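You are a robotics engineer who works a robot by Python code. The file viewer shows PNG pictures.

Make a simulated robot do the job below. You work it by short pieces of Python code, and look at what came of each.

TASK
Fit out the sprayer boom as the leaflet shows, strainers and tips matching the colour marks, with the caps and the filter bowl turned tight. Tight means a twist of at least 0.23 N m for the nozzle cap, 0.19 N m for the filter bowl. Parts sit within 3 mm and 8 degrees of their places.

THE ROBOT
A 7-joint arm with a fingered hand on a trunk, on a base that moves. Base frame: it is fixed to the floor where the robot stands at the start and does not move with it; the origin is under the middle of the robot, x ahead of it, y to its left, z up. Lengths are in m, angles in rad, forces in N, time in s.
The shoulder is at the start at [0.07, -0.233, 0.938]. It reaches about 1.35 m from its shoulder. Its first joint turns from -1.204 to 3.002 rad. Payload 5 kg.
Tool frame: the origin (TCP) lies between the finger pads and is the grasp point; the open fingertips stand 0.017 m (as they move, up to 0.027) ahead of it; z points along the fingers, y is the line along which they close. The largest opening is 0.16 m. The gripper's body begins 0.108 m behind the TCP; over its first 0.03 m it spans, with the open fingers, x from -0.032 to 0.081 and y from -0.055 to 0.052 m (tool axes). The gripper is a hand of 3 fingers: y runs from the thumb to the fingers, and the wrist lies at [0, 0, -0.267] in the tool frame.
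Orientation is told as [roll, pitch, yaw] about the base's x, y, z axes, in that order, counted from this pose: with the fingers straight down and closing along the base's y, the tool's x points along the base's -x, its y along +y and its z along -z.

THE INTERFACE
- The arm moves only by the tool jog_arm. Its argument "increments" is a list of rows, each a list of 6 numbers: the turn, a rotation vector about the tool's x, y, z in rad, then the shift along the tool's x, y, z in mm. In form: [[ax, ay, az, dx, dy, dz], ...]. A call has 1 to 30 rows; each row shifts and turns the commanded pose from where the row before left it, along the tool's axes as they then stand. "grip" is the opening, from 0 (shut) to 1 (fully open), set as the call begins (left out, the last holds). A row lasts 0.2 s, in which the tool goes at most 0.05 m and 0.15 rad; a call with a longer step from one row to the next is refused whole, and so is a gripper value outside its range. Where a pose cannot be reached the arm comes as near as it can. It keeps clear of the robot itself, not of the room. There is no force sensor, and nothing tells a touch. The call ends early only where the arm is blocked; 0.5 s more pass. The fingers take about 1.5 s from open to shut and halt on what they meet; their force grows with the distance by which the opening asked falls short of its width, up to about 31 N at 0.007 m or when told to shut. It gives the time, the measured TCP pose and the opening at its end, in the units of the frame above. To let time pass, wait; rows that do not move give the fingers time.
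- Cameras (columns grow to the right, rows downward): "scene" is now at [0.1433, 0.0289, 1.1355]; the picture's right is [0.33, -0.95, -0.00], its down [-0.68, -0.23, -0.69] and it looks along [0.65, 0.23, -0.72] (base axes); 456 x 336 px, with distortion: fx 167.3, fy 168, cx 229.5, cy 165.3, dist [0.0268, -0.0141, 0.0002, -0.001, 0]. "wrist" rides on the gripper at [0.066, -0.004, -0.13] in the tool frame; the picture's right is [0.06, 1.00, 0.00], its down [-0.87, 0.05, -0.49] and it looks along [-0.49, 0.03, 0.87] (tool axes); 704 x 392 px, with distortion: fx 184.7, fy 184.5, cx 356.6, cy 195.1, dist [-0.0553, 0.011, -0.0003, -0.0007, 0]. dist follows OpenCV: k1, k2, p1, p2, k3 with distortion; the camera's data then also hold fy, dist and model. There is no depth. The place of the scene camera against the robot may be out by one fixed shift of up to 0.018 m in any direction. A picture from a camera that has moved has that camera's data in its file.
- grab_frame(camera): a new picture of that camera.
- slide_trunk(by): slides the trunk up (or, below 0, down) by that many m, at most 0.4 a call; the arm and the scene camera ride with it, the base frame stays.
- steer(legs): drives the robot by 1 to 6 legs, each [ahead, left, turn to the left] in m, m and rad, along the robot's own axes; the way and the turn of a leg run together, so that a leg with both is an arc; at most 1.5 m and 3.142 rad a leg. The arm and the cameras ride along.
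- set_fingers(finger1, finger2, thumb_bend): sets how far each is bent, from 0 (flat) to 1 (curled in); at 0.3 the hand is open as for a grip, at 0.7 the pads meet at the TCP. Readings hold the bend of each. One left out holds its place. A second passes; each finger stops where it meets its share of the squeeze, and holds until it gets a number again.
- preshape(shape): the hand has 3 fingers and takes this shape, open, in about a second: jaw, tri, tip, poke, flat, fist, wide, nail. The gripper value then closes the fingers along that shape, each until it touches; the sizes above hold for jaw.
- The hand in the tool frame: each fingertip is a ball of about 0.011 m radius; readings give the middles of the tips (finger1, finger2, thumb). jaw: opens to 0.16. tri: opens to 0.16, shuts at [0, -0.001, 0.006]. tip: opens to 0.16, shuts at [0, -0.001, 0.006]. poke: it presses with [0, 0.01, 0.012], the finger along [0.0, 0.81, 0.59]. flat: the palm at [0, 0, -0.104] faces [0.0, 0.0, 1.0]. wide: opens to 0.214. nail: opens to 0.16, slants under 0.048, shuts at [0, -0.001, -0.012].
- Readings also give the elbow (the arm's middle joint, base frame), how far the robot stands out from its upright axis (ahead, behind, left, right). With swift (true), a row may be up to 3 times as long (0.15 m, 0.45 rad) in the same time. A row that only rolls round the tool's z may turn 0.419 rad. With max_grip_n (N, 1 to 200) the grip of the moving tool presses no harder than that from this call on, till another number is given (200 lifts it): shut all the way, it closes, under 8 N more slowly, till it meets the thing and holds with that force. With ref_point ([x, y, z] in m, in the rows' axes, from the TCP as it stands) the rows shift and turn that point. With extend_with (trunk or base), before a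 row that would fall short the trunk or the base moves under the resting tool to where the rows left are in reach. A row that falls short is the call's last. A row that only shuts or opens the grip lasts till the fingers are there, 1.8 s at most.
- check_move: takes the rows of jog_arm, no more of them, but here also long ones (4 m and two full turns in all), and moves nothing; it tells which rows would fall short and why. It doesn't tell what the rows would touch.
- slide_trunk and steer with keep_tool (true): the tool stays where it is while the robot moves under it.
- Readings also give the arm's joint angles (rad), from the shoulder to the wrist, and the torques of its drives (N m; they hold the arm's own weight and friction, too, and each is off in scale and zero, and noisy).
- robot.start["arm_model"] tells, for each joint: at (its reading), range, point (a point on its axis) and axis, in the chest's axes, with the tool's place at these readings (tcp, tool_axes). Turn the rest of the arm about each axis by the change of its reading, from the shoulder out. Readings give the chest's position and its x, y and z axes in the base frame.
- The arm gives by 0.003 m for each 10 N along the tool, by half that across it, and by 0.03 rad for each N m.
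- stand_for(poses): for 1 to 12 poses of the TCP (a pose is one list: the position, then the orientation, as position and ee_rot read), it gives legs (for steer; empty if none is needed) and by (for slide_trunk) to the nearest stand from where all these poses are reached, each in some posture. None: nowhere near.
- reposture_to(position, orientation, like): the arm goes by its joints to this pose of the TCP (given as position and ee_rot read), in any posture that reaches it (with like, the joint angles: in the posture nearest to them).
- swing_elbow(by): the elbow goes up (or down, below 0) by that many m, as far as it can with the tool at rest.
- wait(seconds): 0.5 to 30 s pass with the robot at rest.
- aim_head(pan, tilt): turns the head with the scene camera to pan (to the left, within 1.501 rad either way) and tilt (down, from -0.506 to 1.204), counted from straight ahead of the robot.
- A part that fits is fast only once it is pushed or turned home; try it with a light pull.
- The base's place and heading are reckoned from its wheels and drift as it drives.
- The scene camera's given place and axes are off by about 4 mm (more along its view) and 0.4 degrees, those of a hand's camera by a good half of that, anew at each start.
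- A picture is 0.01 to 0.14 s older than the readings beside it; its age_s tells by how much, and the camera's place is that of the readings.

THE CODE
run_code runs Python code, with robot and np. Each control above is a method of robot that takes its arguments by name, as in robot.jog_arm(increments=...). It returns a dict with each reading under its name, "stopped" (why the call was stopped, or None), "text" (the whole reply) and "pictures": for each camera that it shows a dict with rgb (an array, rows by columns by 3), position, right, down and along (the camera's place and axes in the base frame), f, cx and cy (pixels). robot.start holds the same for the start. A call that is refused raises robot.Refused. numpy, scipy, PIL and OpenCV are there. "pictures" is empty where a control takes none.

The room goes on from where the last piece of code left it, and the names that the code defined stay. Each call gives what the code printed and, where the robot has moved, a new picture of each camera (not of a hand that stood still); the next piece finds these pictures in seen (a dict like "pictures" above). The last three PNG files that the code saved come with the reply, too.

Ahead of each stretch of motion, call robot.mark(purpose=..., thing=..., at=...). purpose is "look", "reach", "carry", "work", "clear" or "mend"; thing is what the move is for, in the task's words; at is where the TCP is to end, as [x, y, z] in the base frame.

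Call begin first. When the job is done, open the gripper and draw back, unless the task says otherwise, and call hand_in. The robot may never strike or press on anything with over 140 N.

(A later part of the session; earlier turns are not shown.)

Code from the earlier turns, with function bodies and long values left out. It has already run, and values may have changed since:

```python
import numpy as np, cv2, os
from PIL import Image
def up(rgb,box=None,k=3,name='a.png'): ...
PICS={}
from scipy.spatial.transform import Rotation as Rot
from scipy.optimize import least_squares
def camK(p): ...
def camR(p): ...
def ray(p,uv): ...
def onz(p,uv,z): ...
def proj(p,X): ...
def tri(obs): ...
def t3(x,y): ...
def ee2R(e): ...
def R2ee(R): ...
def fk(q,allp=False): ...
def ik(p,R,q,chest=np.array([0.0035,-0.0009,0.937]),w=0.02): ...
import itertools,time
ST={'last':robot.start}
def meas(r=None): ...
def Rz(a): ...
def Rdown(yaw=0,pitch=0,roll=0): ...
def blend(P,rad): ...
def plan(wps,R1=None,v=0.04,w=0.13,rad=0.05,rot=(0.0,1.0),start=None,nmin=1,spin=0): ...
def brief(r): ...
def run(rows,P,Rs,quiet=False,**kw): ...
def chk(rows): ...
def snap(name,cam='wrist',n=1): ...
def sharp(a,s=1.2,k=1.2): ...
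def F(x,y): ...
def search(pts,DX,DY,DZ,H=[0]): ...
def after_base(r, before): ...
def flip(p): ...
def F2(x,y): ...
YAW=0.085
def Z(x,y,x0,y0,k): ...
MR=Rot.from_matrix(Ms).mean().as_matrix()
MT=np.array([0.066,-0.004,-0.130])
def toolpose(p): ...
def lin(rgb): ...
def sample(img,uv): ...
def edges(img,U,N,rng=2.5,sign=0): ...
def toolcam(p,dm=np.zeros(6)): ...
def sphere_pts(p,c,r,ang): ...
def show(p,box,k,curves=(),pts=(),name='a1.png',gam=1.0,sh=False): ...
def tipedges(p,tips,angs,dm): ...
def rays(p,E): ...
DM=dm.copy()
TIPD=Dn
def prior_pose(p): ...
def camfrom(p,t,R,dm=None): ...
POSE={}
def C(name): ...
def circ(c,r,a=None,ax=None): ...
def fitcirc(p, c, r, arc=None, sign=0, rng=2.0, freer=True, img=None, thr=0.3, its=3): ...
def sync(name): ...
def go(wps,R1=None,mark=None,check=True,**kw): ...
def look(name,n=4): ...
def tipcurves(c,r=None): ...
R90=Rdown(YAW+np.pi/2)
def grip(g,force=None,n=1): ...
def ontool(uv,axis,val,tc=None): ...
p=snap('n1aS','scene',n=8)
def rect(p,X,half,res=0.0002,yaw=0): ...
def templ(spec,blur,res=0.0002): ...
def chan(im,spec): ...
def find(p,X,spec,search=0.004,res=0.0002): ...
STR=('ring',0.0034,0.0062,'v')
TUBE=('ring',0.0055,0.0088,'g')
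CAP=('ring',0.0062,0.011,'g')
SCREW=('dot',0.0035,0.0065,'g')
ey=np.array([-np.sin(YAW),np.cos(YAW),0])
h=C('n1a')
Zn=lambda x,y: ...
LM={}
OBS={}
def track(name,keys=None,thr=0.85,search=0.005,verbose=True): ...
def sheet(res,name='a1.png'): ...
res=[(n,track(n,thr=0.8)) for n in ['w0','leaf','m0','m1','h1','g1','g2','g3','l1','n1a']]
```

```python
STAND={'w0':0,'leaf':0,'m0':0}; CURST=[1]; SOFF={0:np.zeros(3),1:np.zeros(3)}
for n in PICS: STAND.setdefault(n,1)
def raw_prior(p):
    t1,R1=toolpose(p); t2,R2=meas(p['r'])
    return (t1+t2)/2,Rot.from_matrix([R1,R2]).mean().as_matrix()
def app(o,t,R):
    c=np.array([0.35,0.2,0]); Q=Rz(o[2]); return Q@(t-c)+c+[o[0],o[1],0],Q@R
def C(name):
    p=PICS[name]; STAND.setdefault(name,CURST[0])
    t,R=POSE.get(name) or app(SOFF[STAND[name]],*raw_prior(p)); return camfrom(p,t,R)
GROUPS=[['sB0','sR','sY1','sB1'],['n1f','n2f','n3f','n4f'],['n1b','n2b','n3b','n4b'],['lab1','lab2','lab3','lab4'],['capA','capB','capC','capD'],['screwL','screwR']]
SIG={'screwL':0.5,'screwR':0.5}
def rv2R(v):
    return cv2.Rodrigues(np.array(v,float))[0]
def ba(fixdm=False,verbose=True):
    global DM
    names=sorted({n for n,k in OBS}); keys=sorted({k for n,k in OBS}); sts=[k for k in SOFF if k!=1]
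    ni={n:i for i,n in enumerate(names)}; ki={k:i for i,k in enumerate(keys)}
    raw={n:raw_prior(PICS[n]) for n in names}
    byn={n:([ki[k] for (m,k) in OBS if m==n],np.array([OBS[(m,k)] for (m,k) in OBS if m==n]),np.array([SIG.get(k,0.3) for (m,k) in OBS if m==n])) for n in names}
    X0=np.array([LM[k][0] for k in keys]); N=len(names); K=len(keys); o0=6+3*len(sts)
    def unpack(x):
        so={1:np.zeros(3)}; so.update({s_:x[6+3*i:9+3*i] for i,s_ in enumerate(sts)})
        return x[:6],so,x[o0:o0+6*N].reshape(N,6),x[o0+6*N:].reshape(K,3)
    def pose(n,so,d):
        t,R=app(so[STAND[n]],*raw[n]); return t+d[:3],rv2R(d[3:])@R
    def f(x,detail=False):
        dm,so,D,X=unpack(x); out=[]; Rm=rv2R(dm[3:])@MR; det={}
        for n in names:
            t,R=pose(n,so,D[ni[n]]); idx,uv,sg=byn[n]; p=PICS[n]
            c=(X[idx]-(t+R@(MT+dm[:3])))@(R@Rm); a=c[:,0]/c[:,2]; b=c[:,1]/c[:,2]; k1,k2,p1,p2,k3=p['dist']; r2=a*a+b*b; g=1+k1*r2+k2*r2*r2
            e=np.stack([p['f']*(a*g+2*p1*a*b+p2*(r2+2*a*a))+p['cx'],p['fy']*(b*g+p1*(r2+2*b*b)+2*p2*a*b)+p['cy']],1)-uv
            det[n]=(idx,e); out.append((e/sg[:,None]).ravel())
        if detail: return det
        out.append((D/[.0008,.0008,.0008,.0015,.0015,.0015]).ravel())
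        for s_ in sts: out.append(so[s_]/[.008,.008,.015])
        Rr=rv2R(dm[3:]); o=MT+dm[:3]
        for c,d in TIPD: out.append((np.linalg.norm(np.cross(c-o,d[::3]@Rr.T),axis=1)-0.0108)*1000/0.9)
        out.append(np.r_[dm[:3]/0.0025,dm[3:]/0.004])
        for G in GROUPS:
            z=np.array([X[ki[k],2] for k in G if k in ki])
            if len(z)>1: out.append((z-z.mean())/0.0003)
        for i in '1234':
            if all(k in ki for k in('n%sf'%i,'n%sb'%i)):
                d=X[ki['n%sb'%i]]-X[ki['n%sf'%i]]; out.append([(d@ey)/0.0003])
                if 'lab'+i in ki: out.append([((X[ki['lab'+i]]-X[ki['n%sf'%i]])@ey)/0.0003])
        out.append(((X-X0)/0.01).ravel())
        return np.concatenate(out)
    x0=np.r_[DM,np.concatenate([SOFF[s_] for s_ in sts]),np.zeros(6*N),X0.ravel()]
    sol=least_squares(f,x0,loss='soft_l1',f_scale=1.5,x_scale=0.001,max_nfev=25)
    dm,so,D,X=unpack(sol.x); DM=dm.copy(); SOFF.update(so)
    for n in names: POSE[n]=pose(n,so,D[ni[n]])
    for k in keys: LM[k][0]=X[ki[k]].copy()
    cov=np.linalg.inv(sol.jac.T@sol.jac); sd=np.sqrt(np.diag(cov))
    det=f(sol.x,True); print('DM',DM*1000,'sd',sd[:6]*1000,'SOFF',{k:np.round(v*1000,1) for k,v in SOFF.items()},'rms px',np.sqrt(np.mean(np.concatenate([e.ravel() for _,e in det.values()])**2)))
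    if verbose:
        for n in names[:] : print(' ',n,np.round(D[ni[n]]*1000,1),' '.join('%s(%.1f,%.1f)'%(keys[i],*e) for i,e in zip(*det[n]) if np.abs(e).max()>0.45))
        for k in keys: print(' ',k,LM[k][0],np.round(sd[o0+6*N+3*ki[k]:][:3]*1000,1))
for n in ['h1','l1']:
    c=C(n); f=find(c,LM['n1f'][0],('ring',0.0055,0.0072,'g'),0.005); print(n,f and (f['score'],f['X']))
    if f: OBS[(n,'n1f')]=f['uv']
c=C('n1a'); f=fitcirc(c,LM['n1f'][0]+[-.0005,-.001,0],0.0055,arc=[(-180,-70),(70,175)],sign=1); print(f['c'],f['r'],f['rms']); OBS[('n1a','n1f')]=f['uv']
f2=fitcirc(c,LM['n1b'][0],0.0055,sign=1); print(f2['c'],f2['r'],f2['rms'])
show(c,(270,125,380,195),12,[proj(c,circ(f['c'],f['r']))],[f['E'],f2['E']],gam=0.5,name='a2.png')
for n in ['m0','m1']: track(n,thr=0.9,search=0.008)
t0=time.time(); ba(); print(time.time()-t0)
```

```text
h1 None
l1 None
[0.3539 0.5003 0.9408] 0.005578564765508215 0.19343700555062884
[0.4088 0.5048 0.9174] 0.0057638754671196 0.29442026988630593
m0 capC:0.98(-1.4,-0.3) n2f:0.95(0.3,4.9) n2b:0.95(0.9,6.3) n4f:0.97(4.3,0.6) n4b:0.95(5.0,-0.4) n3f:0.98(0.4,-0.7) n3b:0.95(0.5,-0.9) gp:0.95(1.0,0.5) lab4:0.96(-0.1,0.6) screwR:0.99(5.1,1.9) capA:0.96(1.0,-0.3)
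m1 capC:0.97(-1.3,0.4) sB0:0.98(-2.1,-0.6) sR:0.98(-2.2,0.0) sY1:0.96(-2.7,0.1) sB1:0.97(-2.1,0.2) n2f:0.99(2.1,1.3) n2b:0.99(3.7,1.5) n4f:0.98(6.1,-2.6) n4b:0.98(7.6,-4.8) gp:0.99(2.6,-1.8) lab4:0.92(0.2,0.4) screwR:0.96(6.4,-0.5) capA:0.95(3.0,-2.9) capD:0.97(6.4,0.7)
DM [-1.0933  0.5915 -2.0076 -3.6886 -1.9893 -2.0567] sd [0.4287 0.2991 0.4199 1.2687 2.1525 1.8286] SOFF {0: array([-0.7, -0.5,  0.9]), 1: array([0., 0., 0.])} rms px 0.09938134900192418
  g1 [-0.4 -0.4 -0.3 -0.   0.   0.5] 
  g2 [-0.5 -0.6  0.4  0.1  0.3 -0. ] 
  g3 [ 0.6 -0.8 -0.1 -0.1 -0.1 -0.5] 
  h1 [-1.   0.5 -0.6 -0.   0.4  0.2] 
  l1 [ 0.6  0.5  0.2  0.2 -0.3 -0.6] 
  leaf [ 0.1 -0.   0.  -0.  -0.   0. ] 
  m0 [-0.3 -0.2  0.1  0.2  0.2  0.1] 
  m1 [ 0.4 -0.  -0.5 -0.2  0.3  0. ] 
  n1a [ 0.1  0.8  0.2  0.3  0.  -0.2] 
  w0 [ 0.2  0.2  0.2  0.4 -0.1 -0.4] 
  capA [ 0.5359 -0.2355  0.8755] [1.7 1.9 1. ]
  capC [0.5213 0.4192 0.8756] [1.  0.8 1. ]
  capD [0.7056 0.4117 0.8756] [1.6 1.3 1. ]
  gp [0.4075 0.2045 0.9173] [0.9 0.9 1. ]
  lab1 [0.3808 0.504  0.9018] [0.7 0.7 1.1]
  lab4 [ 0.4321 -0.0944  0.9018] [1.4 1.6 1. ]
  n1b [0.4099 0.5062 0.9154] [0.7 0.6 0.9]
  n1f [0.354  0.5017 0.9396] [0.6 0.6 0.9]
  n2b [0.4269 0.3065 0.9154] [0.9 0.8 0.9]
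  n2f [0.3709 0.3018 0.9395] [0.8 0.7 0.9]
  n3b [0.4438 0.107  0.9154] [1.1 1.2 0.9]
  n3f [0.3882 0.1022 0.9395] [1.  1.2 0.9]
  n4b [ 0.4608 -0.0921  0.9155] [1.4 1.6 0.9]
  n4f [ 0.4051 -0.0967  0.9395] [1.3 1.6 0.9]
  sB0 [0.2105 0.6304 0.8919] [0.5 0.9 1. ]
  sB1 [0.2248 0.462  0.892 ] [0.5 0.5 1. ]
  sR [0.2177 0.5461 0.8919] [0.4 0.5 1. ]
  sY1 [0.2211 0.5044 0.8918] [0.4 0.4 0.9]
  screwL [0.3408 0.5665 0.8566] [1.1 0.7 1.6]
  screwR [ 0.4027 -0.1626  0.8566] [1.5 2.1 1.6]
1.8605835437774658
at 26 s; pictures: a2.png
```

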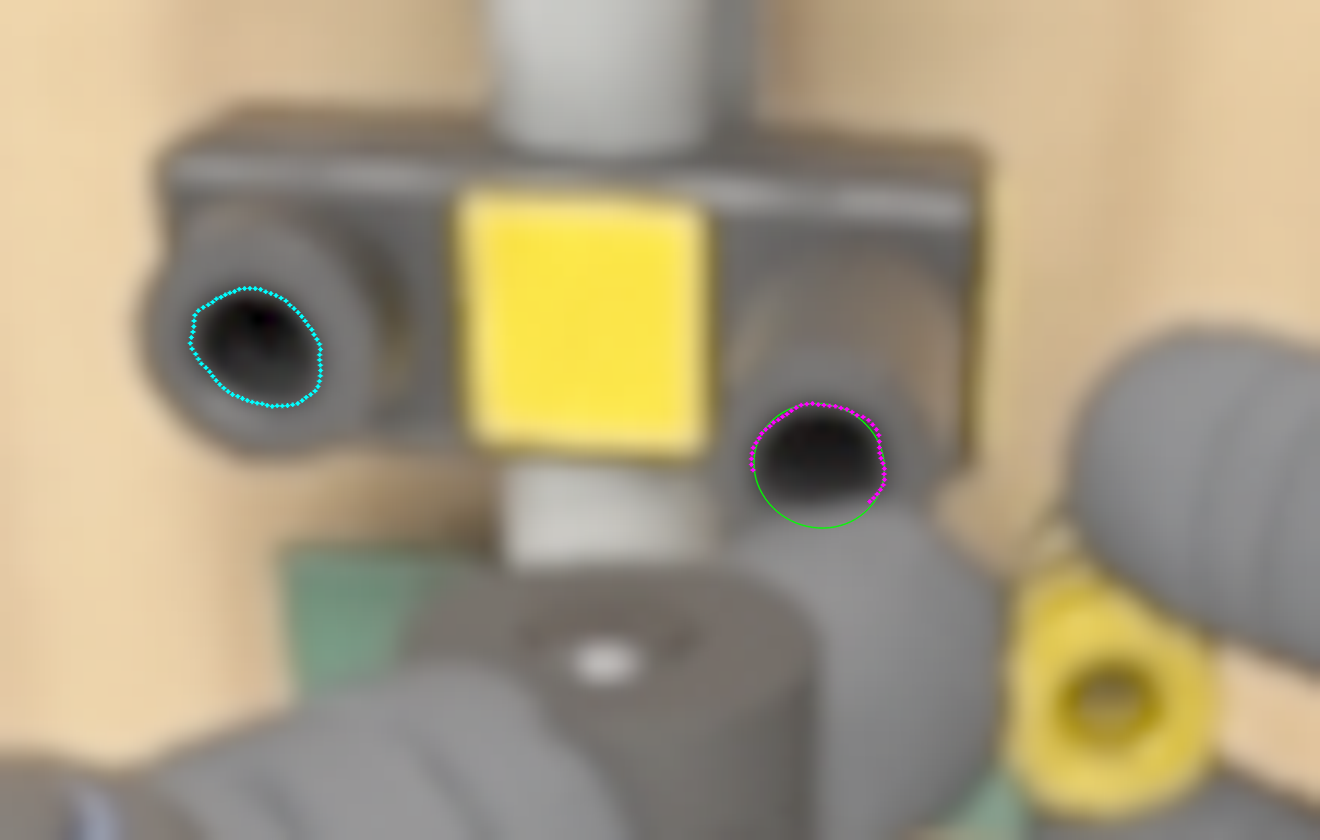

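```python
SC={'d':np.zeros(6)}
def scam(name,d=None):
    p=PICS[name]; d=SC['d'] if d is None else d; STAND.setdefault(name,CURST[0])
    t,R=app(SOFF[STAND[name]],np.array(p['position']),camR(p))
    q=dict(p); q['position']=t+d[:3]; q['right'],q['down'],q['along']=(rv2R(d[3:])@R).T; return q
def spnp(name,keys=None,search=0.02,thr=0.85,init=None):
    d=SC['d'].copy() if init is None else init
    for sr in (search,0.005):
        c=scam(name,d); ob=[]
        for k in keys or LM:
            f=find(c,LM[k][0],LM[k][1],sr,res=0.0004)
            if f and f['score']>thr: ob.append((k,f['uv']))
        X=np.array([LM[k][0] for k,_ in ob]); U=np.array([u for _,u in ob])
        g=lambda x:np.r_[((proj(scam(name,x),X)-U)/0.3).ravel(),x[:3]/0.012,x[3:]/0.008]
        so=least_squares(g,d,loss='cauchy',x_scale=0.001); d=so.x
    e=proj(scam(name,d),X)-U; print(name,np.round(d*1000,1),' '.join('%s(%.1f,%.1f)'%(k,*x) for (k,_),x in zip(ob,e))); return d
c=scam('n1aS'); ks=list(LM)
man={'n1f':(522,370),'n1b':(590,349),'capC':(950,340),'capD':(1053,152),'sR':(118,810),'sY1':(292,830),'sB1':(475,852),'screwL':(340,612),'lab1':(590,440)}
X=np.array([LM[k][0] for k in man]); U=np.array([Z(*man[k],140,100,10) for k in man])
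so=least_squares(lambda x:np.r_[((proj(scam('n1aS',x),X)-U)/0.5).ravel(),x[:3]/0.012,x[3:]/0.008],np.zeros(6),x_scale=0.001); print(so.x*1000,np.round(so.fun[:-6]*.5,1))
SC['d']=spnp('n1aS',search=0.005,init=so.x)
h=C('n1a'); c=scam('n1aS')
def cyl(p,a,b,r):
    a,b=np.array(a,float),np.array(b,float); ax=(b-a)/np.linalg.norm(b-a); n=np.cross(ax,a-p['position']); n/=np.linalg.norm(n)
    return [proj(p,circ(a,r,ax=ax)),proj(p,circ(b,r,ax=ax)),proj(p,[a+n*r,b+n*r]),proj(p,[a-n*r,b-n*r])]
T2W=lambda c,x:c['t']+c['R']@np.array(x,float)
W2T=lambda c,X:c['R'].T@(np.array(X,float)-c['t'])
f=find(h,T2W(h,[-0.0003,0.0051,0.0018]),('ring',0.0034,0.0058,'v')); print(W2T(h,f['X']),f['score'])
top=W2T(h,f['X'])
sh=lambda p,L=0.036:cyl(p,T2W(h,top+[0,0,0.007]),T2W(h,top+[0,0,L]),0.0045)
a=show(c,(175,118,205,148),25,sh(c)+[proj(c,circ(LM['n1f'][0],0.01))],name=None,gam=0.8); b=show(c,(175,118,205,148),25,name=None,gam=0.8,sh=True)
Image.fromarray(np.hstack([a,b])).save('a1.png')
a=show(h,(345,155,380,200),20,sh(h)+cyl(h,T2W(h,top),T2W(h,top+[0,0,0.007]),0.0075),name=None,gam=0.8); b=show(h,(345,155,380,200),20,name=None,gam=0.8,sh=True)
Image.fromarray(np.hstack([a,b])).save('a2.png')
```

```text
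[13.0698 -0.0804  1.7369 -1.8357  1.4557 -1.6041] [ 0.  -0.3  0.5  0.3  0.2 -0.1  0.5  0.2  0.2  0.   0.3  0.   0.2 -0.2 -0.   0.1 -2.  -0. ]
n1aS [14.6 -0.1 -0.4 -0.1 -0.2 -2.1] n1b(0.0,0.1) screwL(0.2,0.0) capC(0.2,0.0) sB0(-0.2,-0.2) sR(0.0,0.1) sY1(-0.1,-0.1) sB1(0.1,0.1) n4b(0.0,0.1) n3f(-0.1,-0.1) n3b(-0.3,-0.2) gp(0.1,0.1) capD(0.6,-0.1)
[0.0006 0.0055 0.0018] 0.9593327045440674
at 26 s; pictures: a1.png, a2.png
```

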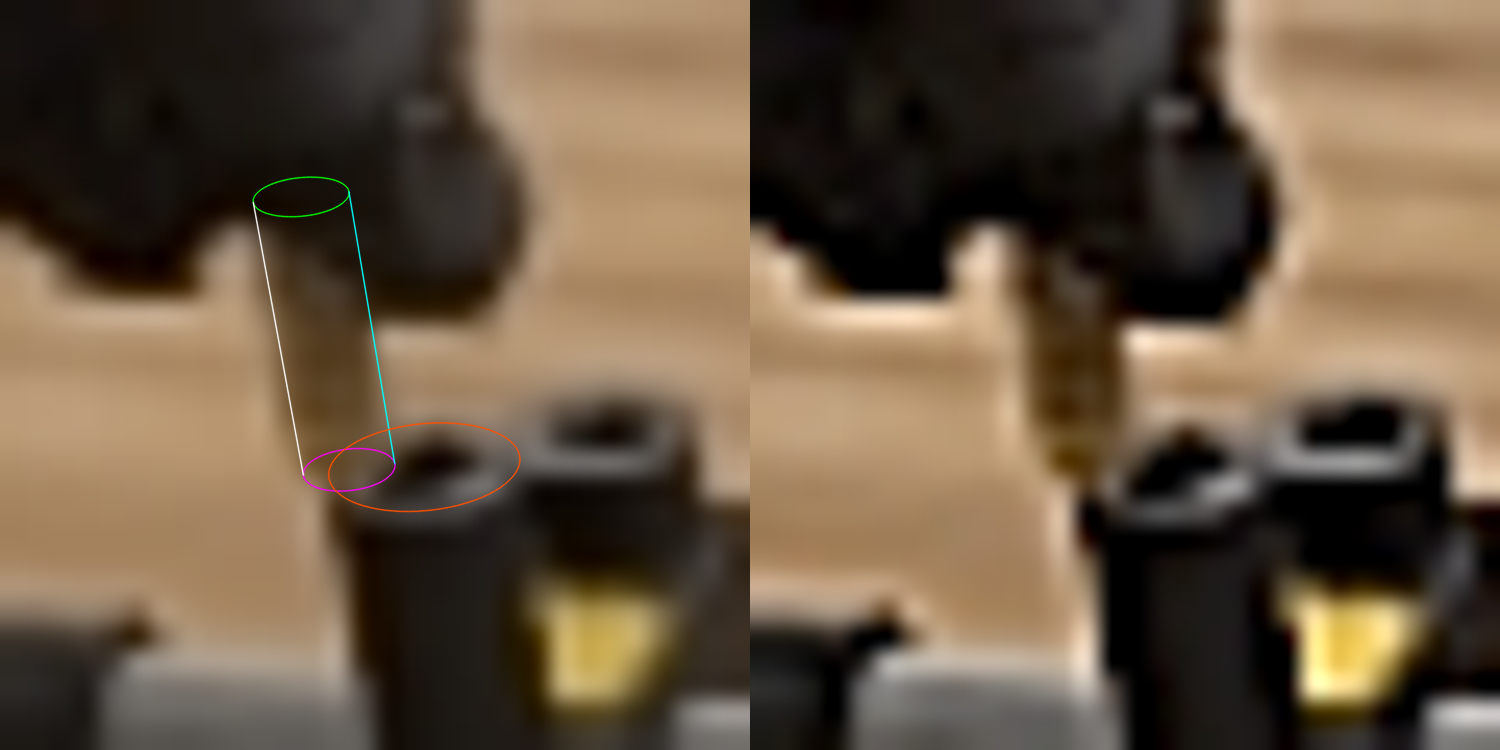

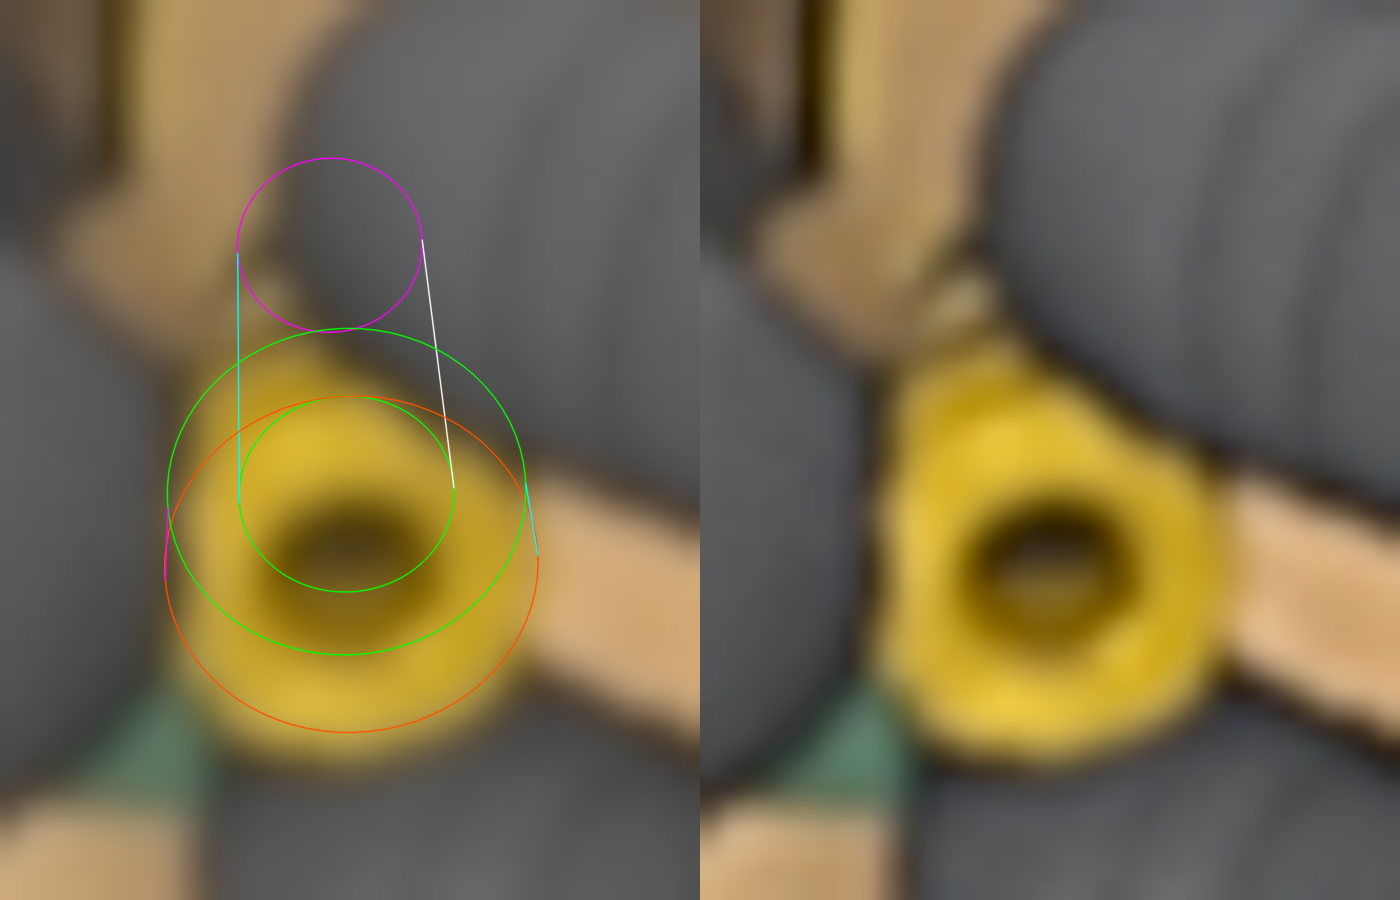

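```python
h=C('n1a'); f=fitcirc(h,T2W(h,[-0.0003,0.0051,0.0018]),0.0075,arc=(-70,100),rng=1.5,freer=False); top=W2T(h,f['c']); print(top,f['rms'])
dl=spnp('l1S',search=0.005)
for nm,wn,d in [('n1aS','n1a',SC['d']),('l1S','l1',dl)]:
    c=scam(nm,d); h=C(wn); a=proj(c,T2W(h,top))[0]; b=proj(c,T2W(h,top+[0,0,0.036]))[0]
    J=np.array([(proj(c,T2W(h,top+[0,0,0.03]+e*0.001))[0]-proj(c,T2W(h,top+[0,0,0.03]))[0]) for e in np.eye(3)]).T
    print(nm,'top',a,'bot',b,'px/mm',J)
    im=PICS[nm]['rgb'].astype(float); x0=int(round(b[0]))
    for y in range(int(b[1])-8,int(b[1])+4):
        print(y,'axis x %.2f'%(a[0]+(b[0]-a[0])*(y-a[1])/(b[1]-a[1])),'x0',x0-6,im[y,x0-6:x0+6,0].astype(int),im[y,x0-6:x0+6,2].astype(int))
c=scam('l1S',dl); h=C('l1')
sh=lambda p,L=0.036:cyl(p,T2W(h,top+[0,0,0.007]),T2W(h,top+[0,0,L]),0.0045)
a=show(c,(115,155,145,185),25,sh(c),name=None,gam=0.8); b=show(c,(115,155,145,185),25,name=None,gam=0.8)
Image.fromarray(np.hstack([a,b])).save('a1.png')
a=show(h,(345,155,380,200),20,sh(h)+cyl(h,T2W(h,top),T2W(h,top+[0,0,0.007]),0.0075),name=None); b=show(h,(345,155,380,200),20,name=None,gam=1.2,sh=True)
Image.fromarray(np.hstack([a,b])).save('a2.png')
```

```text
[-0.0003  0.0056  0.0018] 0.2308421878146322
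l1S [14.8 -0.3 -0.5  0.4 -0.  -2. ] n1b(-0.0,0.2) n1f(-0.1,-0.1) screwL(0.1,0.0) capC(0.1,-0.1) sB0(0.1,-0.3) sR(-0.2,0.1) sY1(-0.5,-0.1) sB1(0.3,0.1) n4b(-0.0,-0.0) n3f(-0.0,-0.0) gp(0.0,0.1)
n1aS top [185.6678 122.5772] bot [188.099  136.2744] px/mm [[ 0.3859 -0.1421  0.0649]
 [ 0.0278  0.1848  0.3661]]
128 axis x 186.63 x0 182 [ 36 126 158  95  49  42  21  18  17  19  26  28] [  5  81 107  52  19  20   4   5   7  10  17  18]
129 axis x 186.81 x0 182 [ 56 137 161 103  55  56  50  29  17  16  18  19] [ 8 78 99 50 16 27 26  9  0  1  2  0]
130 axis x 186.99 x0 182 [175 172 171 129  74  57  57  43  43  40  40  45] [109 102 101  70  28  20  24  11  11   7   6   8]
131 axis x 187.16 x0 182 [169 168 170 147  87  66  61  71 158 161 160 149] [ 94  92  97  83  34  22  20  28 109 107 103  90]
132 axis x 187.34 x0 182 [155 155 156 147  91  65  63  75 140 159 159 161] [79 79 83 80 35 18 19 27 83 93 90 91]
133 axis x 187.52 x0 182 [162 160 160 158  99  73  73  77 127 145 144 144] [85 83 85 89 40 23 27 29 71 82 77 77]
134 axis x 187.70 x0 182 [170 169 169 172 106  74  75  79 119 145 138 141] [ 93  91  92 100  42  18  25  31  69  94  87  89]
135 axis x 187.87 x0 182 [171 170 169 172 130  97  86  86  96  85  60  86] [94 92 92 97 61 35 32 39 56 51 30 56]
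136 axis x 188.05 x0 182 [167 167 166 166 146  93  77  79  61  19   8  23] [91 91 90 91 75 30 25 40 33  1  0 11]
137 axis x 188.23 x0 182 [157 157 156 155 156 136  76  79  31  22  37  81] [84 83 82 82 86 76 32 51 16 13 30 75]
138 axis x 188.41 x0 182 [148 149 150 151 152 155  48  45  42  47  46  48] [77 78 79 79 84 98  9 24 31 41 41 43]
139 axis x 188.58 x0 182 [146 147 148 148 150 155  57  14  13  14  15  17] [75 77 78 78 83 97 18  0  3  7  9 12]
l1S top [124.6702 160.4398] bot [130.869 173.626] px/mm [[ 0.4227 -0.2836  0.1648]
 [ 0.0435  0.2884  0.351 ]]
165 axis x 126.81 x0 125 [23 18 22 24 26 26 38 36 38 39 38 51] [16 10 13 15 19 21 35 33 35 33 24 19]
166 axis x 127.28 x0 125 [24 17 22 26 26 28 33 34 33 34 34 83] [17  9 14 18 20 22 29 30 29 26 15 44]
167 axis x 127.75 x0 125 [ 28  27  27  28  26  27  31  32  30  30  44 107] [21 20 19 20 20 21 26 26 24 19 17 60]
168 axis x 128.22 x0 125 [ 28  28  28  28  24  22  26  25  26  24  66 130] [16 16 17 18 16 15 20 18 17  7 32 77]
169 axis x 128.69 x0 125 [ 37  38  33  26  19  16  18  17  27  39  67 114] [ 9 13 11  8  4  4  7  4 10 12 24 56]
170 axis x 129.16 x0 125 [108 110  86  53  41  35  34  32  59  92 112 133] [59 64 46 21 16 14 14  7 26 47 56 67]
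171 axis x 129.63 x0 125 [149 152 139  80  56  60  63  75 116 146 145 143] [83 88 82 34 19 28 30 34 64 84 77 72]
172 axis x 130.10 x0 125 [148 151 153 108  65  61  66  76 110 139 146 146] [75 78 86 50 15 16 20 22 46 68 72 72]
173 axis x 130.57 x0 125 [148 149 152 135  94  79  89  83 105 140 148 148] [72 74 79 68 32 21 31 21 37 67 73 73]
174 axis x 131.04 x0 125 [149 150 150 149 134  79  76  81 116 149 149 148] [72 73 75 76 64 14 12 15 47 76 74 73]
175 axis x 131.51 x0 125 [149 150 149 150 150 141 133 144 149 149 147 147] [73 73 73 74 77 70 64 74 77 75 72 72]
176 axis x 131.98 x0 125 [148 146 148 148 148 150 150 151 148 146 145 144] [72 70 72 72 72 76 77 77 74 72 71 70]
at 26 s; pictures: a1.png, a2.png
```

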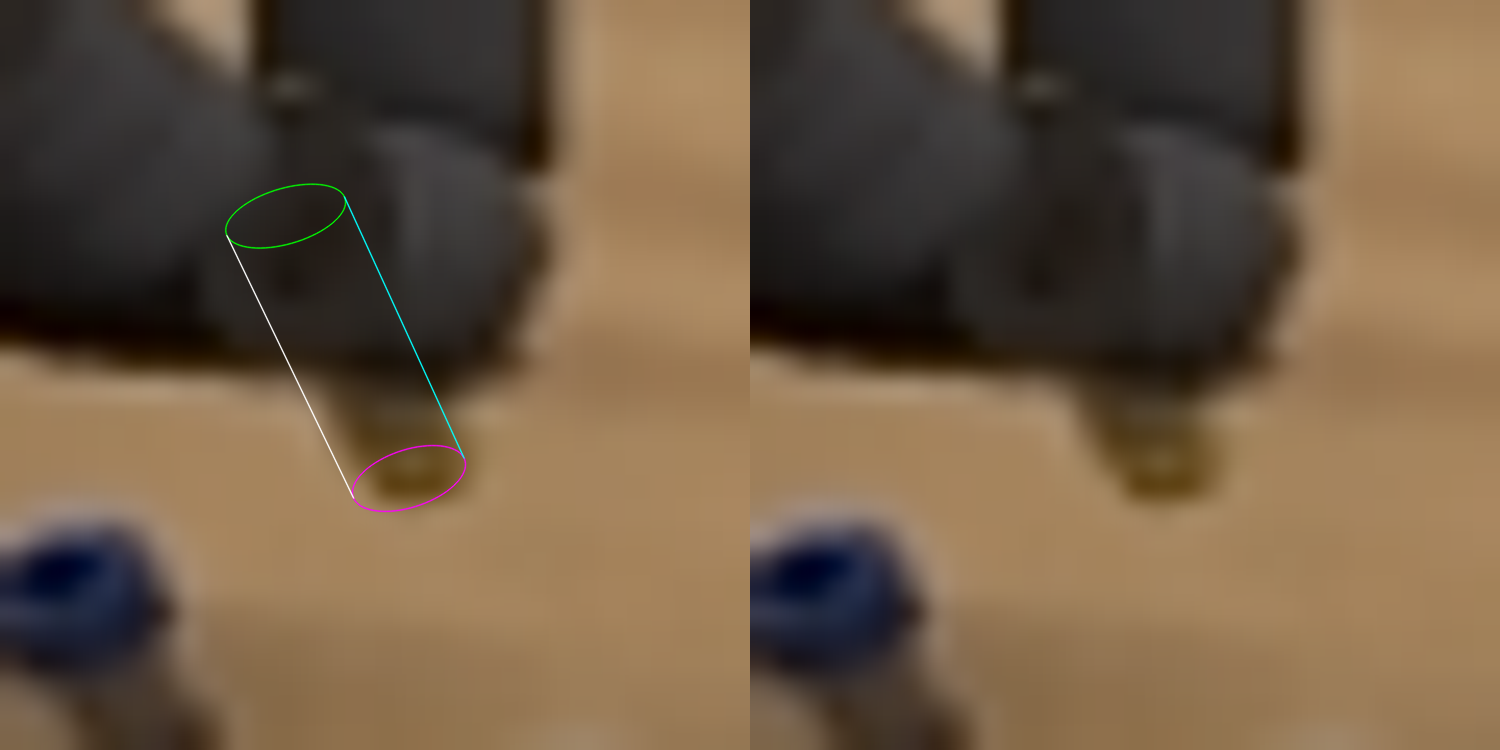

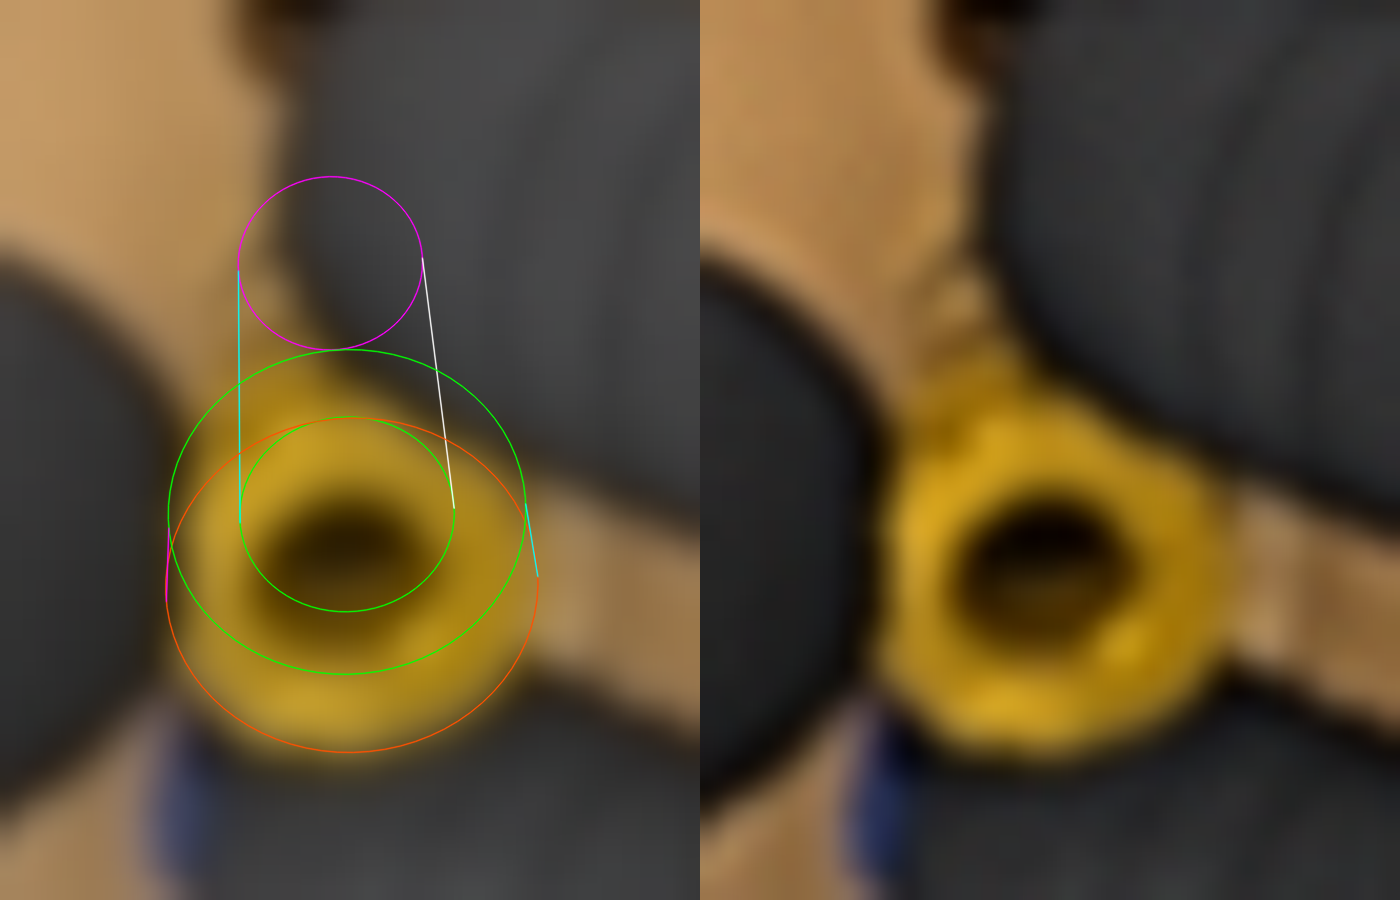

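```python
def pnp(name,keys=None,thr=0.9,search=0.004,show_=False):
    POSE.pop(name,None); STAND.setdefault(name,CURST[0])
    out=track(name,keys,thr,search,verbose=False); p=PICS[name]; t0,R0_=app(SOFF[STAND[name]],*raw_prior(p))
    ks=[k for k,_ in out]
    for it in range(3):
        if not ks: print(name,'no landmarks'); return C(name)
        X=np.array([LM[k][0] for k in ks]); U=np.array([OBS[(name,k)] for k in ks]); sg=np.array([SIG.get(k,0.3) for k in ks])
        g=lambda x:np.r_[((proj(camfrom(p,t0+x[:3],rv2R(x[3:])@R0_),X)-U)/sg[:,None]).ravel(),x[:3]/0.0008,x[3:]/0.0015]
        so=least_squares(g,np.zeros(6),loss='soft_l1',x_scale=0.001); e=so.fun[:-6].reshape(-1,2)*sg[:,None]
        bad=np.abs(e).max(1).argmax()
        if np.abs(e[bad]).max()>1.2: print('  drop',ks[bad],np.round(e[bad],1)); OBS.pop((name,ks[bad])); ks.pop(bad)
        else: break
    POSE[name]=(t0+so.x[:3],rv2R(so.x[3:])@R0_)
    print('  pnp',np.round(so.x*1000,1),' '.join('%s(%.1f,%.1f)'%(k,*x) for k,x in zip(ks,e)))
    return C(name)
def look(name,n=4,keys=None,**kw):
    p=snap(name,n=n); STAND[name]=CURST[0]; c=pnp(name,keys,**kw); pc,Rc=ST['cmd']
    print(name,'est',c['t'],np.round(R2ee(c['R']),4),'est-cmd',np.round((c['t']-pc)*1000,1),np.round(Rot.from_matrix(c['R']@Rc.T).as_rotvec()*1000,0)); return c
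END=np.array([-0.0003,0.0047,0.0378])
h=sync('n1a')
tgt=LM['n1f'][0]+[0,0,0.005]-R90@END
r=go([tgt+[0,0,0.004],tgt],R90,mark=('carry','yellow strainer'),v=0.012,rad=0.01)
h=look('n1b_',8); print('end - bore',(T2W(h,END)-LM['n1f'][0])*1000)
sh=lambda p:cyl(p,T2W(h,top+[0,0,0.007]),T2W(h,END),0.0047)[1:]
a=show(h,(335,145,385,200),14,sh(h)+[proj(h,circ(LM['n1f'][0],0.0056)),proj(h,circ(LM['n1f'][0],0.01))],name=None,gam=0.6); b=show(h,(335,145,385,200),14,name=None,gam=0.6,sh=True)
Image.fromarray(np.hstack([a,b])).save('a1.png')
snap('n1bS','scene',n=8); c=scam('n1bS',spnp('n1bS',search=0.005))
a=show(c,(178,118,208,148),25,sh(c)+[proj(c,circ(LM['n1f'][0],0.01))],name=None,gam=0.8); b=show(c,(178,118,208,148),25,name=None,gam=0.8)
Image.fromarray(np.hstack([a,b])).save('a2.png')
```

```text
t 27.6 pos [0.3604 0.5031 0.9813] rot [0.002, -0.005, 1.652] w 0.0006 | meas-cmd mm [ 1.7  1.3 -1.1] mrad [ 5.  2. -4.] stopped None
   q [2.683, -0.012, -1.993, 1.789, -0.801, 0.984, 0.305] tau [27.15, 18.44, 6.19, -14.01, -0.17, -0.23, -0.4]
  pnp [-0.8 -0.5 -0.1 -0.2 -0.   0.1] n1b(0.1,0.3) lab1(0.1,-0.2) capC(0.0,-0.1) sY1(-0.0,0.1) sB1(-0.0,-0.2)
n1b_ est [0.3594 0.5033 0.9818] [ 0.0028 -0.0037  1.6523] est-cmd [ 0.6  1.5 -0.5] [ 3.  3. -3.]
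end - bore [0.5234 1.6471 4.4867]
n1bS [14.6  0.6 -0.9 -0.8 -0.9 -2.7] n1b(0.1,0.1) screwL(0.1,0.0) capC(0.2,0.0) sR(-0.2,0.0) sY1(-0.3,-0.0) sB1(0.1,0.0) n4b(-0.1,0.1) n3f(0.1,-0.1) n3b(-0.1,-0.1) gp(-0.1,-0.0) capD(0.5,-0.1)
at 28 s; pictures: scene, wrist, a1.png, a2.png
```

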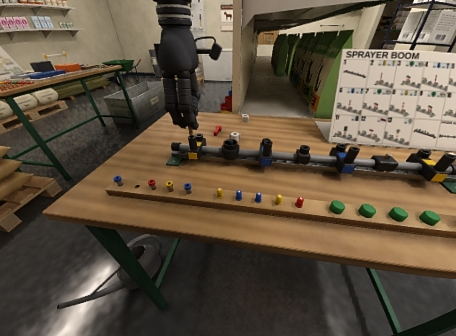

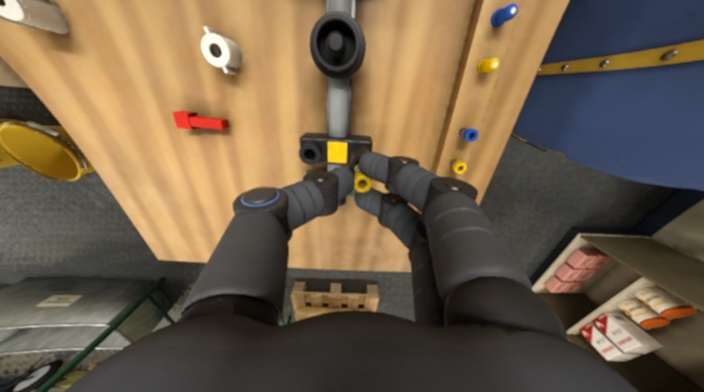

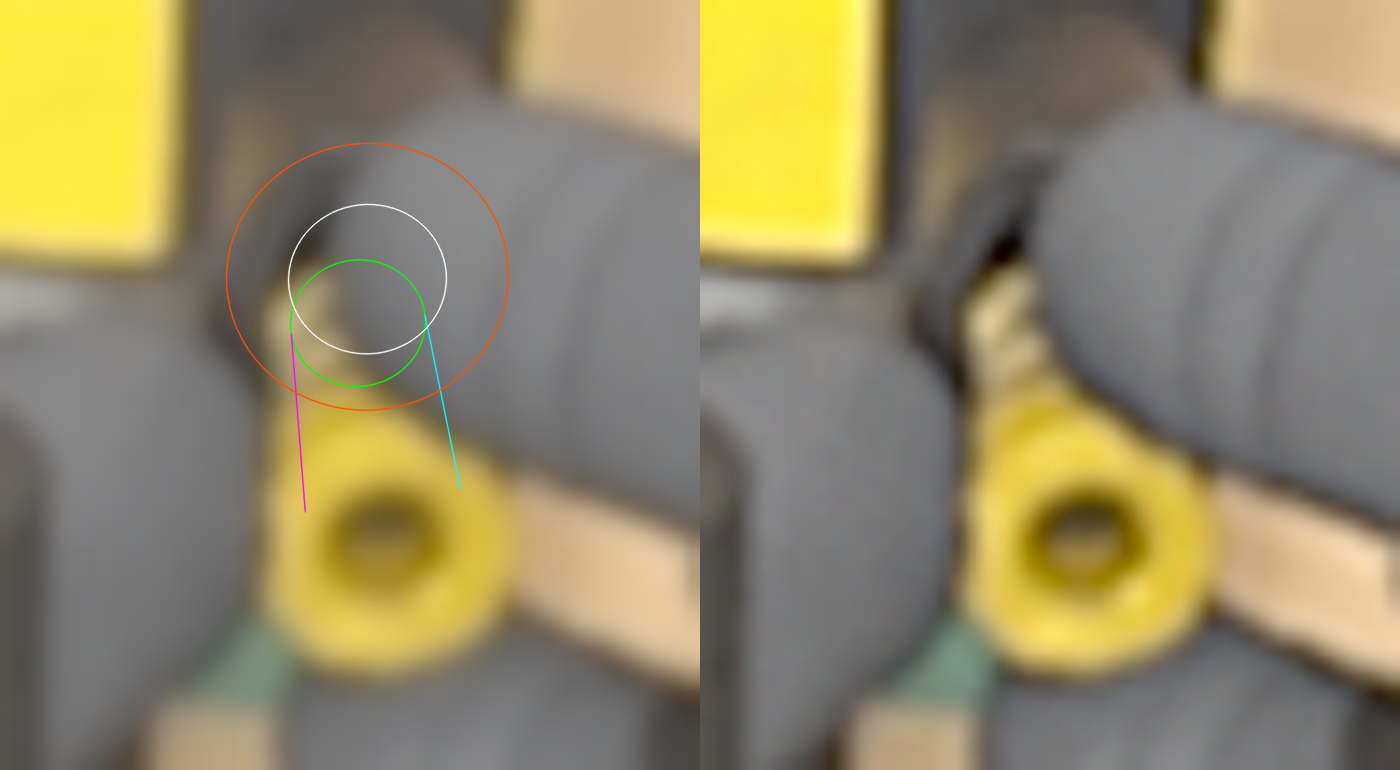

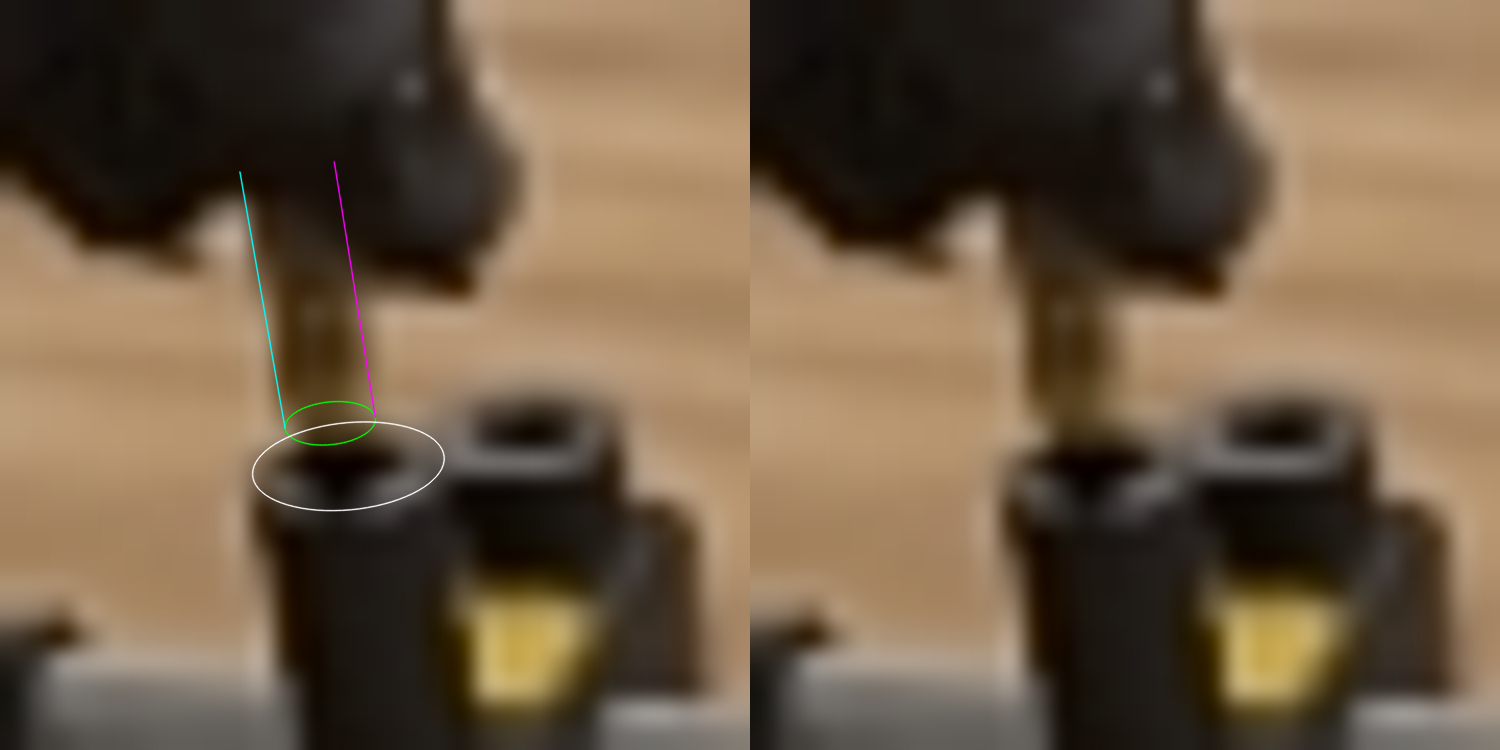

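```python
def upright(R,a):
    w=R@(a/np.linalg.norm(a)); v=np.cross(w,[0,0,-1.]); return rv2R(v*np.arcsin(np.linalg.norm(v))/max(np.linalg.norm(v),1e-9))@R
END=np.array([-0.0005,0.0034,0.0378])
h=sync('n1b_')
Rt=upright(R90,END-top)
tgt=LM['n1f'][0]+[0,0,0.0015]-Rt@END
r=go([tgt],Rt,mark=('carry','yellow strainer'),nmin=3)
h=look('n1c',8); print('end - bore',(T2W(h,END)-LM['n1f'][0])*1000)
def two(c,box,k,curves,name='a1.png',gam=0.6,pts=()):
    a=show(c,box,k,curves,pts,name=None,gam=gam); b=show(c,box,k,name=None,gam=gam,sh=True); Image.fromarray(np.hstack([a,b])).save(name)
two(h,(335,145,385,200),14,sh(h)+[proj(h,circ(LM['n1f'][0],0.0056)),proj(h,circ(LM['n1f'][0],0.01))],gam=0.8)
```

```text
t 28.5 pos [0.361  0.5017 0.9787] rot [0.061, 0.0, 1.656] w 0.0006 | meas-cmd mm [ 1.2 -0.1  0.1] mrad [ 5. -0.  0.] stopped None
   q [2.663, -0.019, -2.007, 1.763, -0.803, 1.037, 0.281] tau [28.83, 17.99, 5.97, -13.97, -0.18, -0.02, -0.44]
  pnp [ 0.4 -0.3 -0.2 -0.2 -0.7  0.7] n1b(0.1,0.3) lab1(0.1,-0.2) capC(-0.1,0.0) sY1(-0.1,0.0) sB1(-0.0,-0.2)
n1c est [0.3607 0.5017 0.9786] [0.0605 0.0012 1.6563] est-cmd [ 0.9 -0.1  0. ] [ 4. -1.  0.]
end - bore [0.9488 0.0521 1.533 ]
at 29 s; pictures: scene, wrist, a1.png
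```

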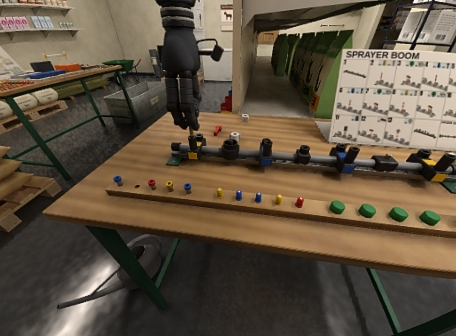

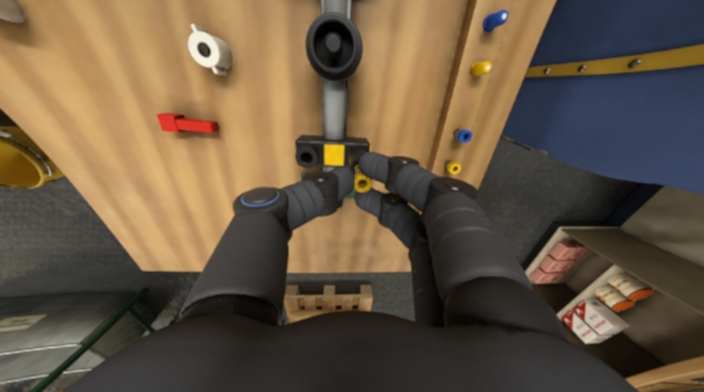

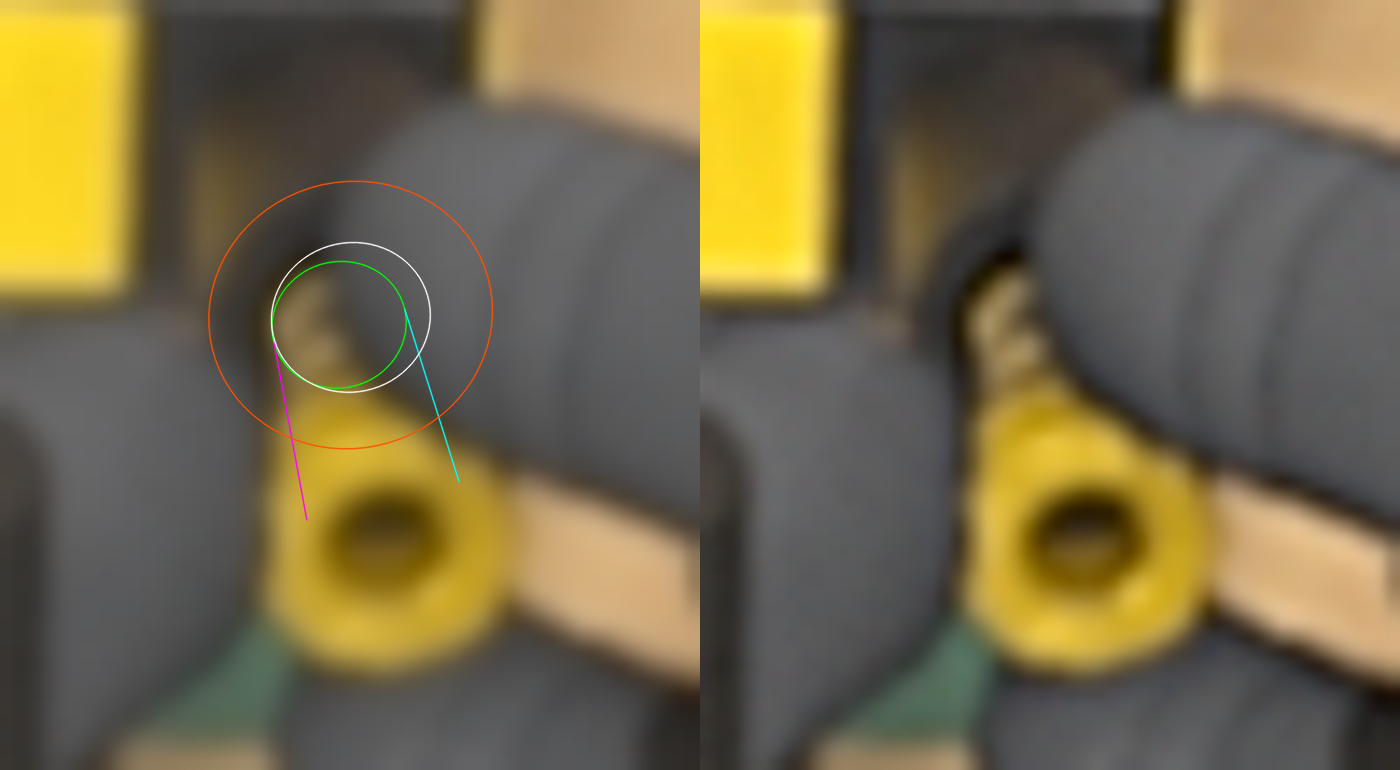

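```python
h=sync('n1c')
e=T2W(h,END)-LM['n1f'][0]
p1=h['t']-[e[0],e[1],0.001]
r=go([p1,p1-[0,0,0.008]],mark=('work','yellow strainer'),v=0.003,rad=0.001)
h=look('n1d',6); print('end - bore',(T2W(h,END)-LM['n1f'][0])*1000)
f=fitcirc(h,T2W(h,top),0.0075,arc=(-70,100),rng=1.5,freer=False); print('top',W2T(h,f['c']),top)
two(h,(335,145,385,200),14,sh(h)+[proj(h,circ(LM['n1f'][0],0.0056)),proj(h,circ(LM['n1f'][0],0.01))],gam=0.8)
```

```text
t 29.8 pos [0.3592 0.5007 0.9698] rot [0.061, 0.001, 1.656] w 0.0006 | meas-cmd mm [-0.5 -1.   0.2] mrad [ 0.  1. -0.] stopped None
   q [2.653, -0.016, -2.004, 1.778, -0.801, 1.019, 0.29] tau [27.84, 18.25, 6.38, -13.4, -0.1, 0.0, -0.4]
  pnp [-0.3 -0.3  0.4 -0.3 -0.5  0.2] n1b(0.1,0.2) lab1(0.1,0.1) capC(-0.0,-0.1) sY1(-0.2,0.1) sB1(0.1,-0.4)
n1d est [0.3591 0.5005 0.9698] [0.0603 0.002  1.6565] est-cmd [-0.6 -1.2  0.2] [-1. -0.  0.]
end - bore [-0.6382 -1.186  -7.2687]
top [-0.0002  0.006   0.0018] [-0.0003  0.0056  0.0018]
at 30 s; pictures: scene, wrist, a1.png
```

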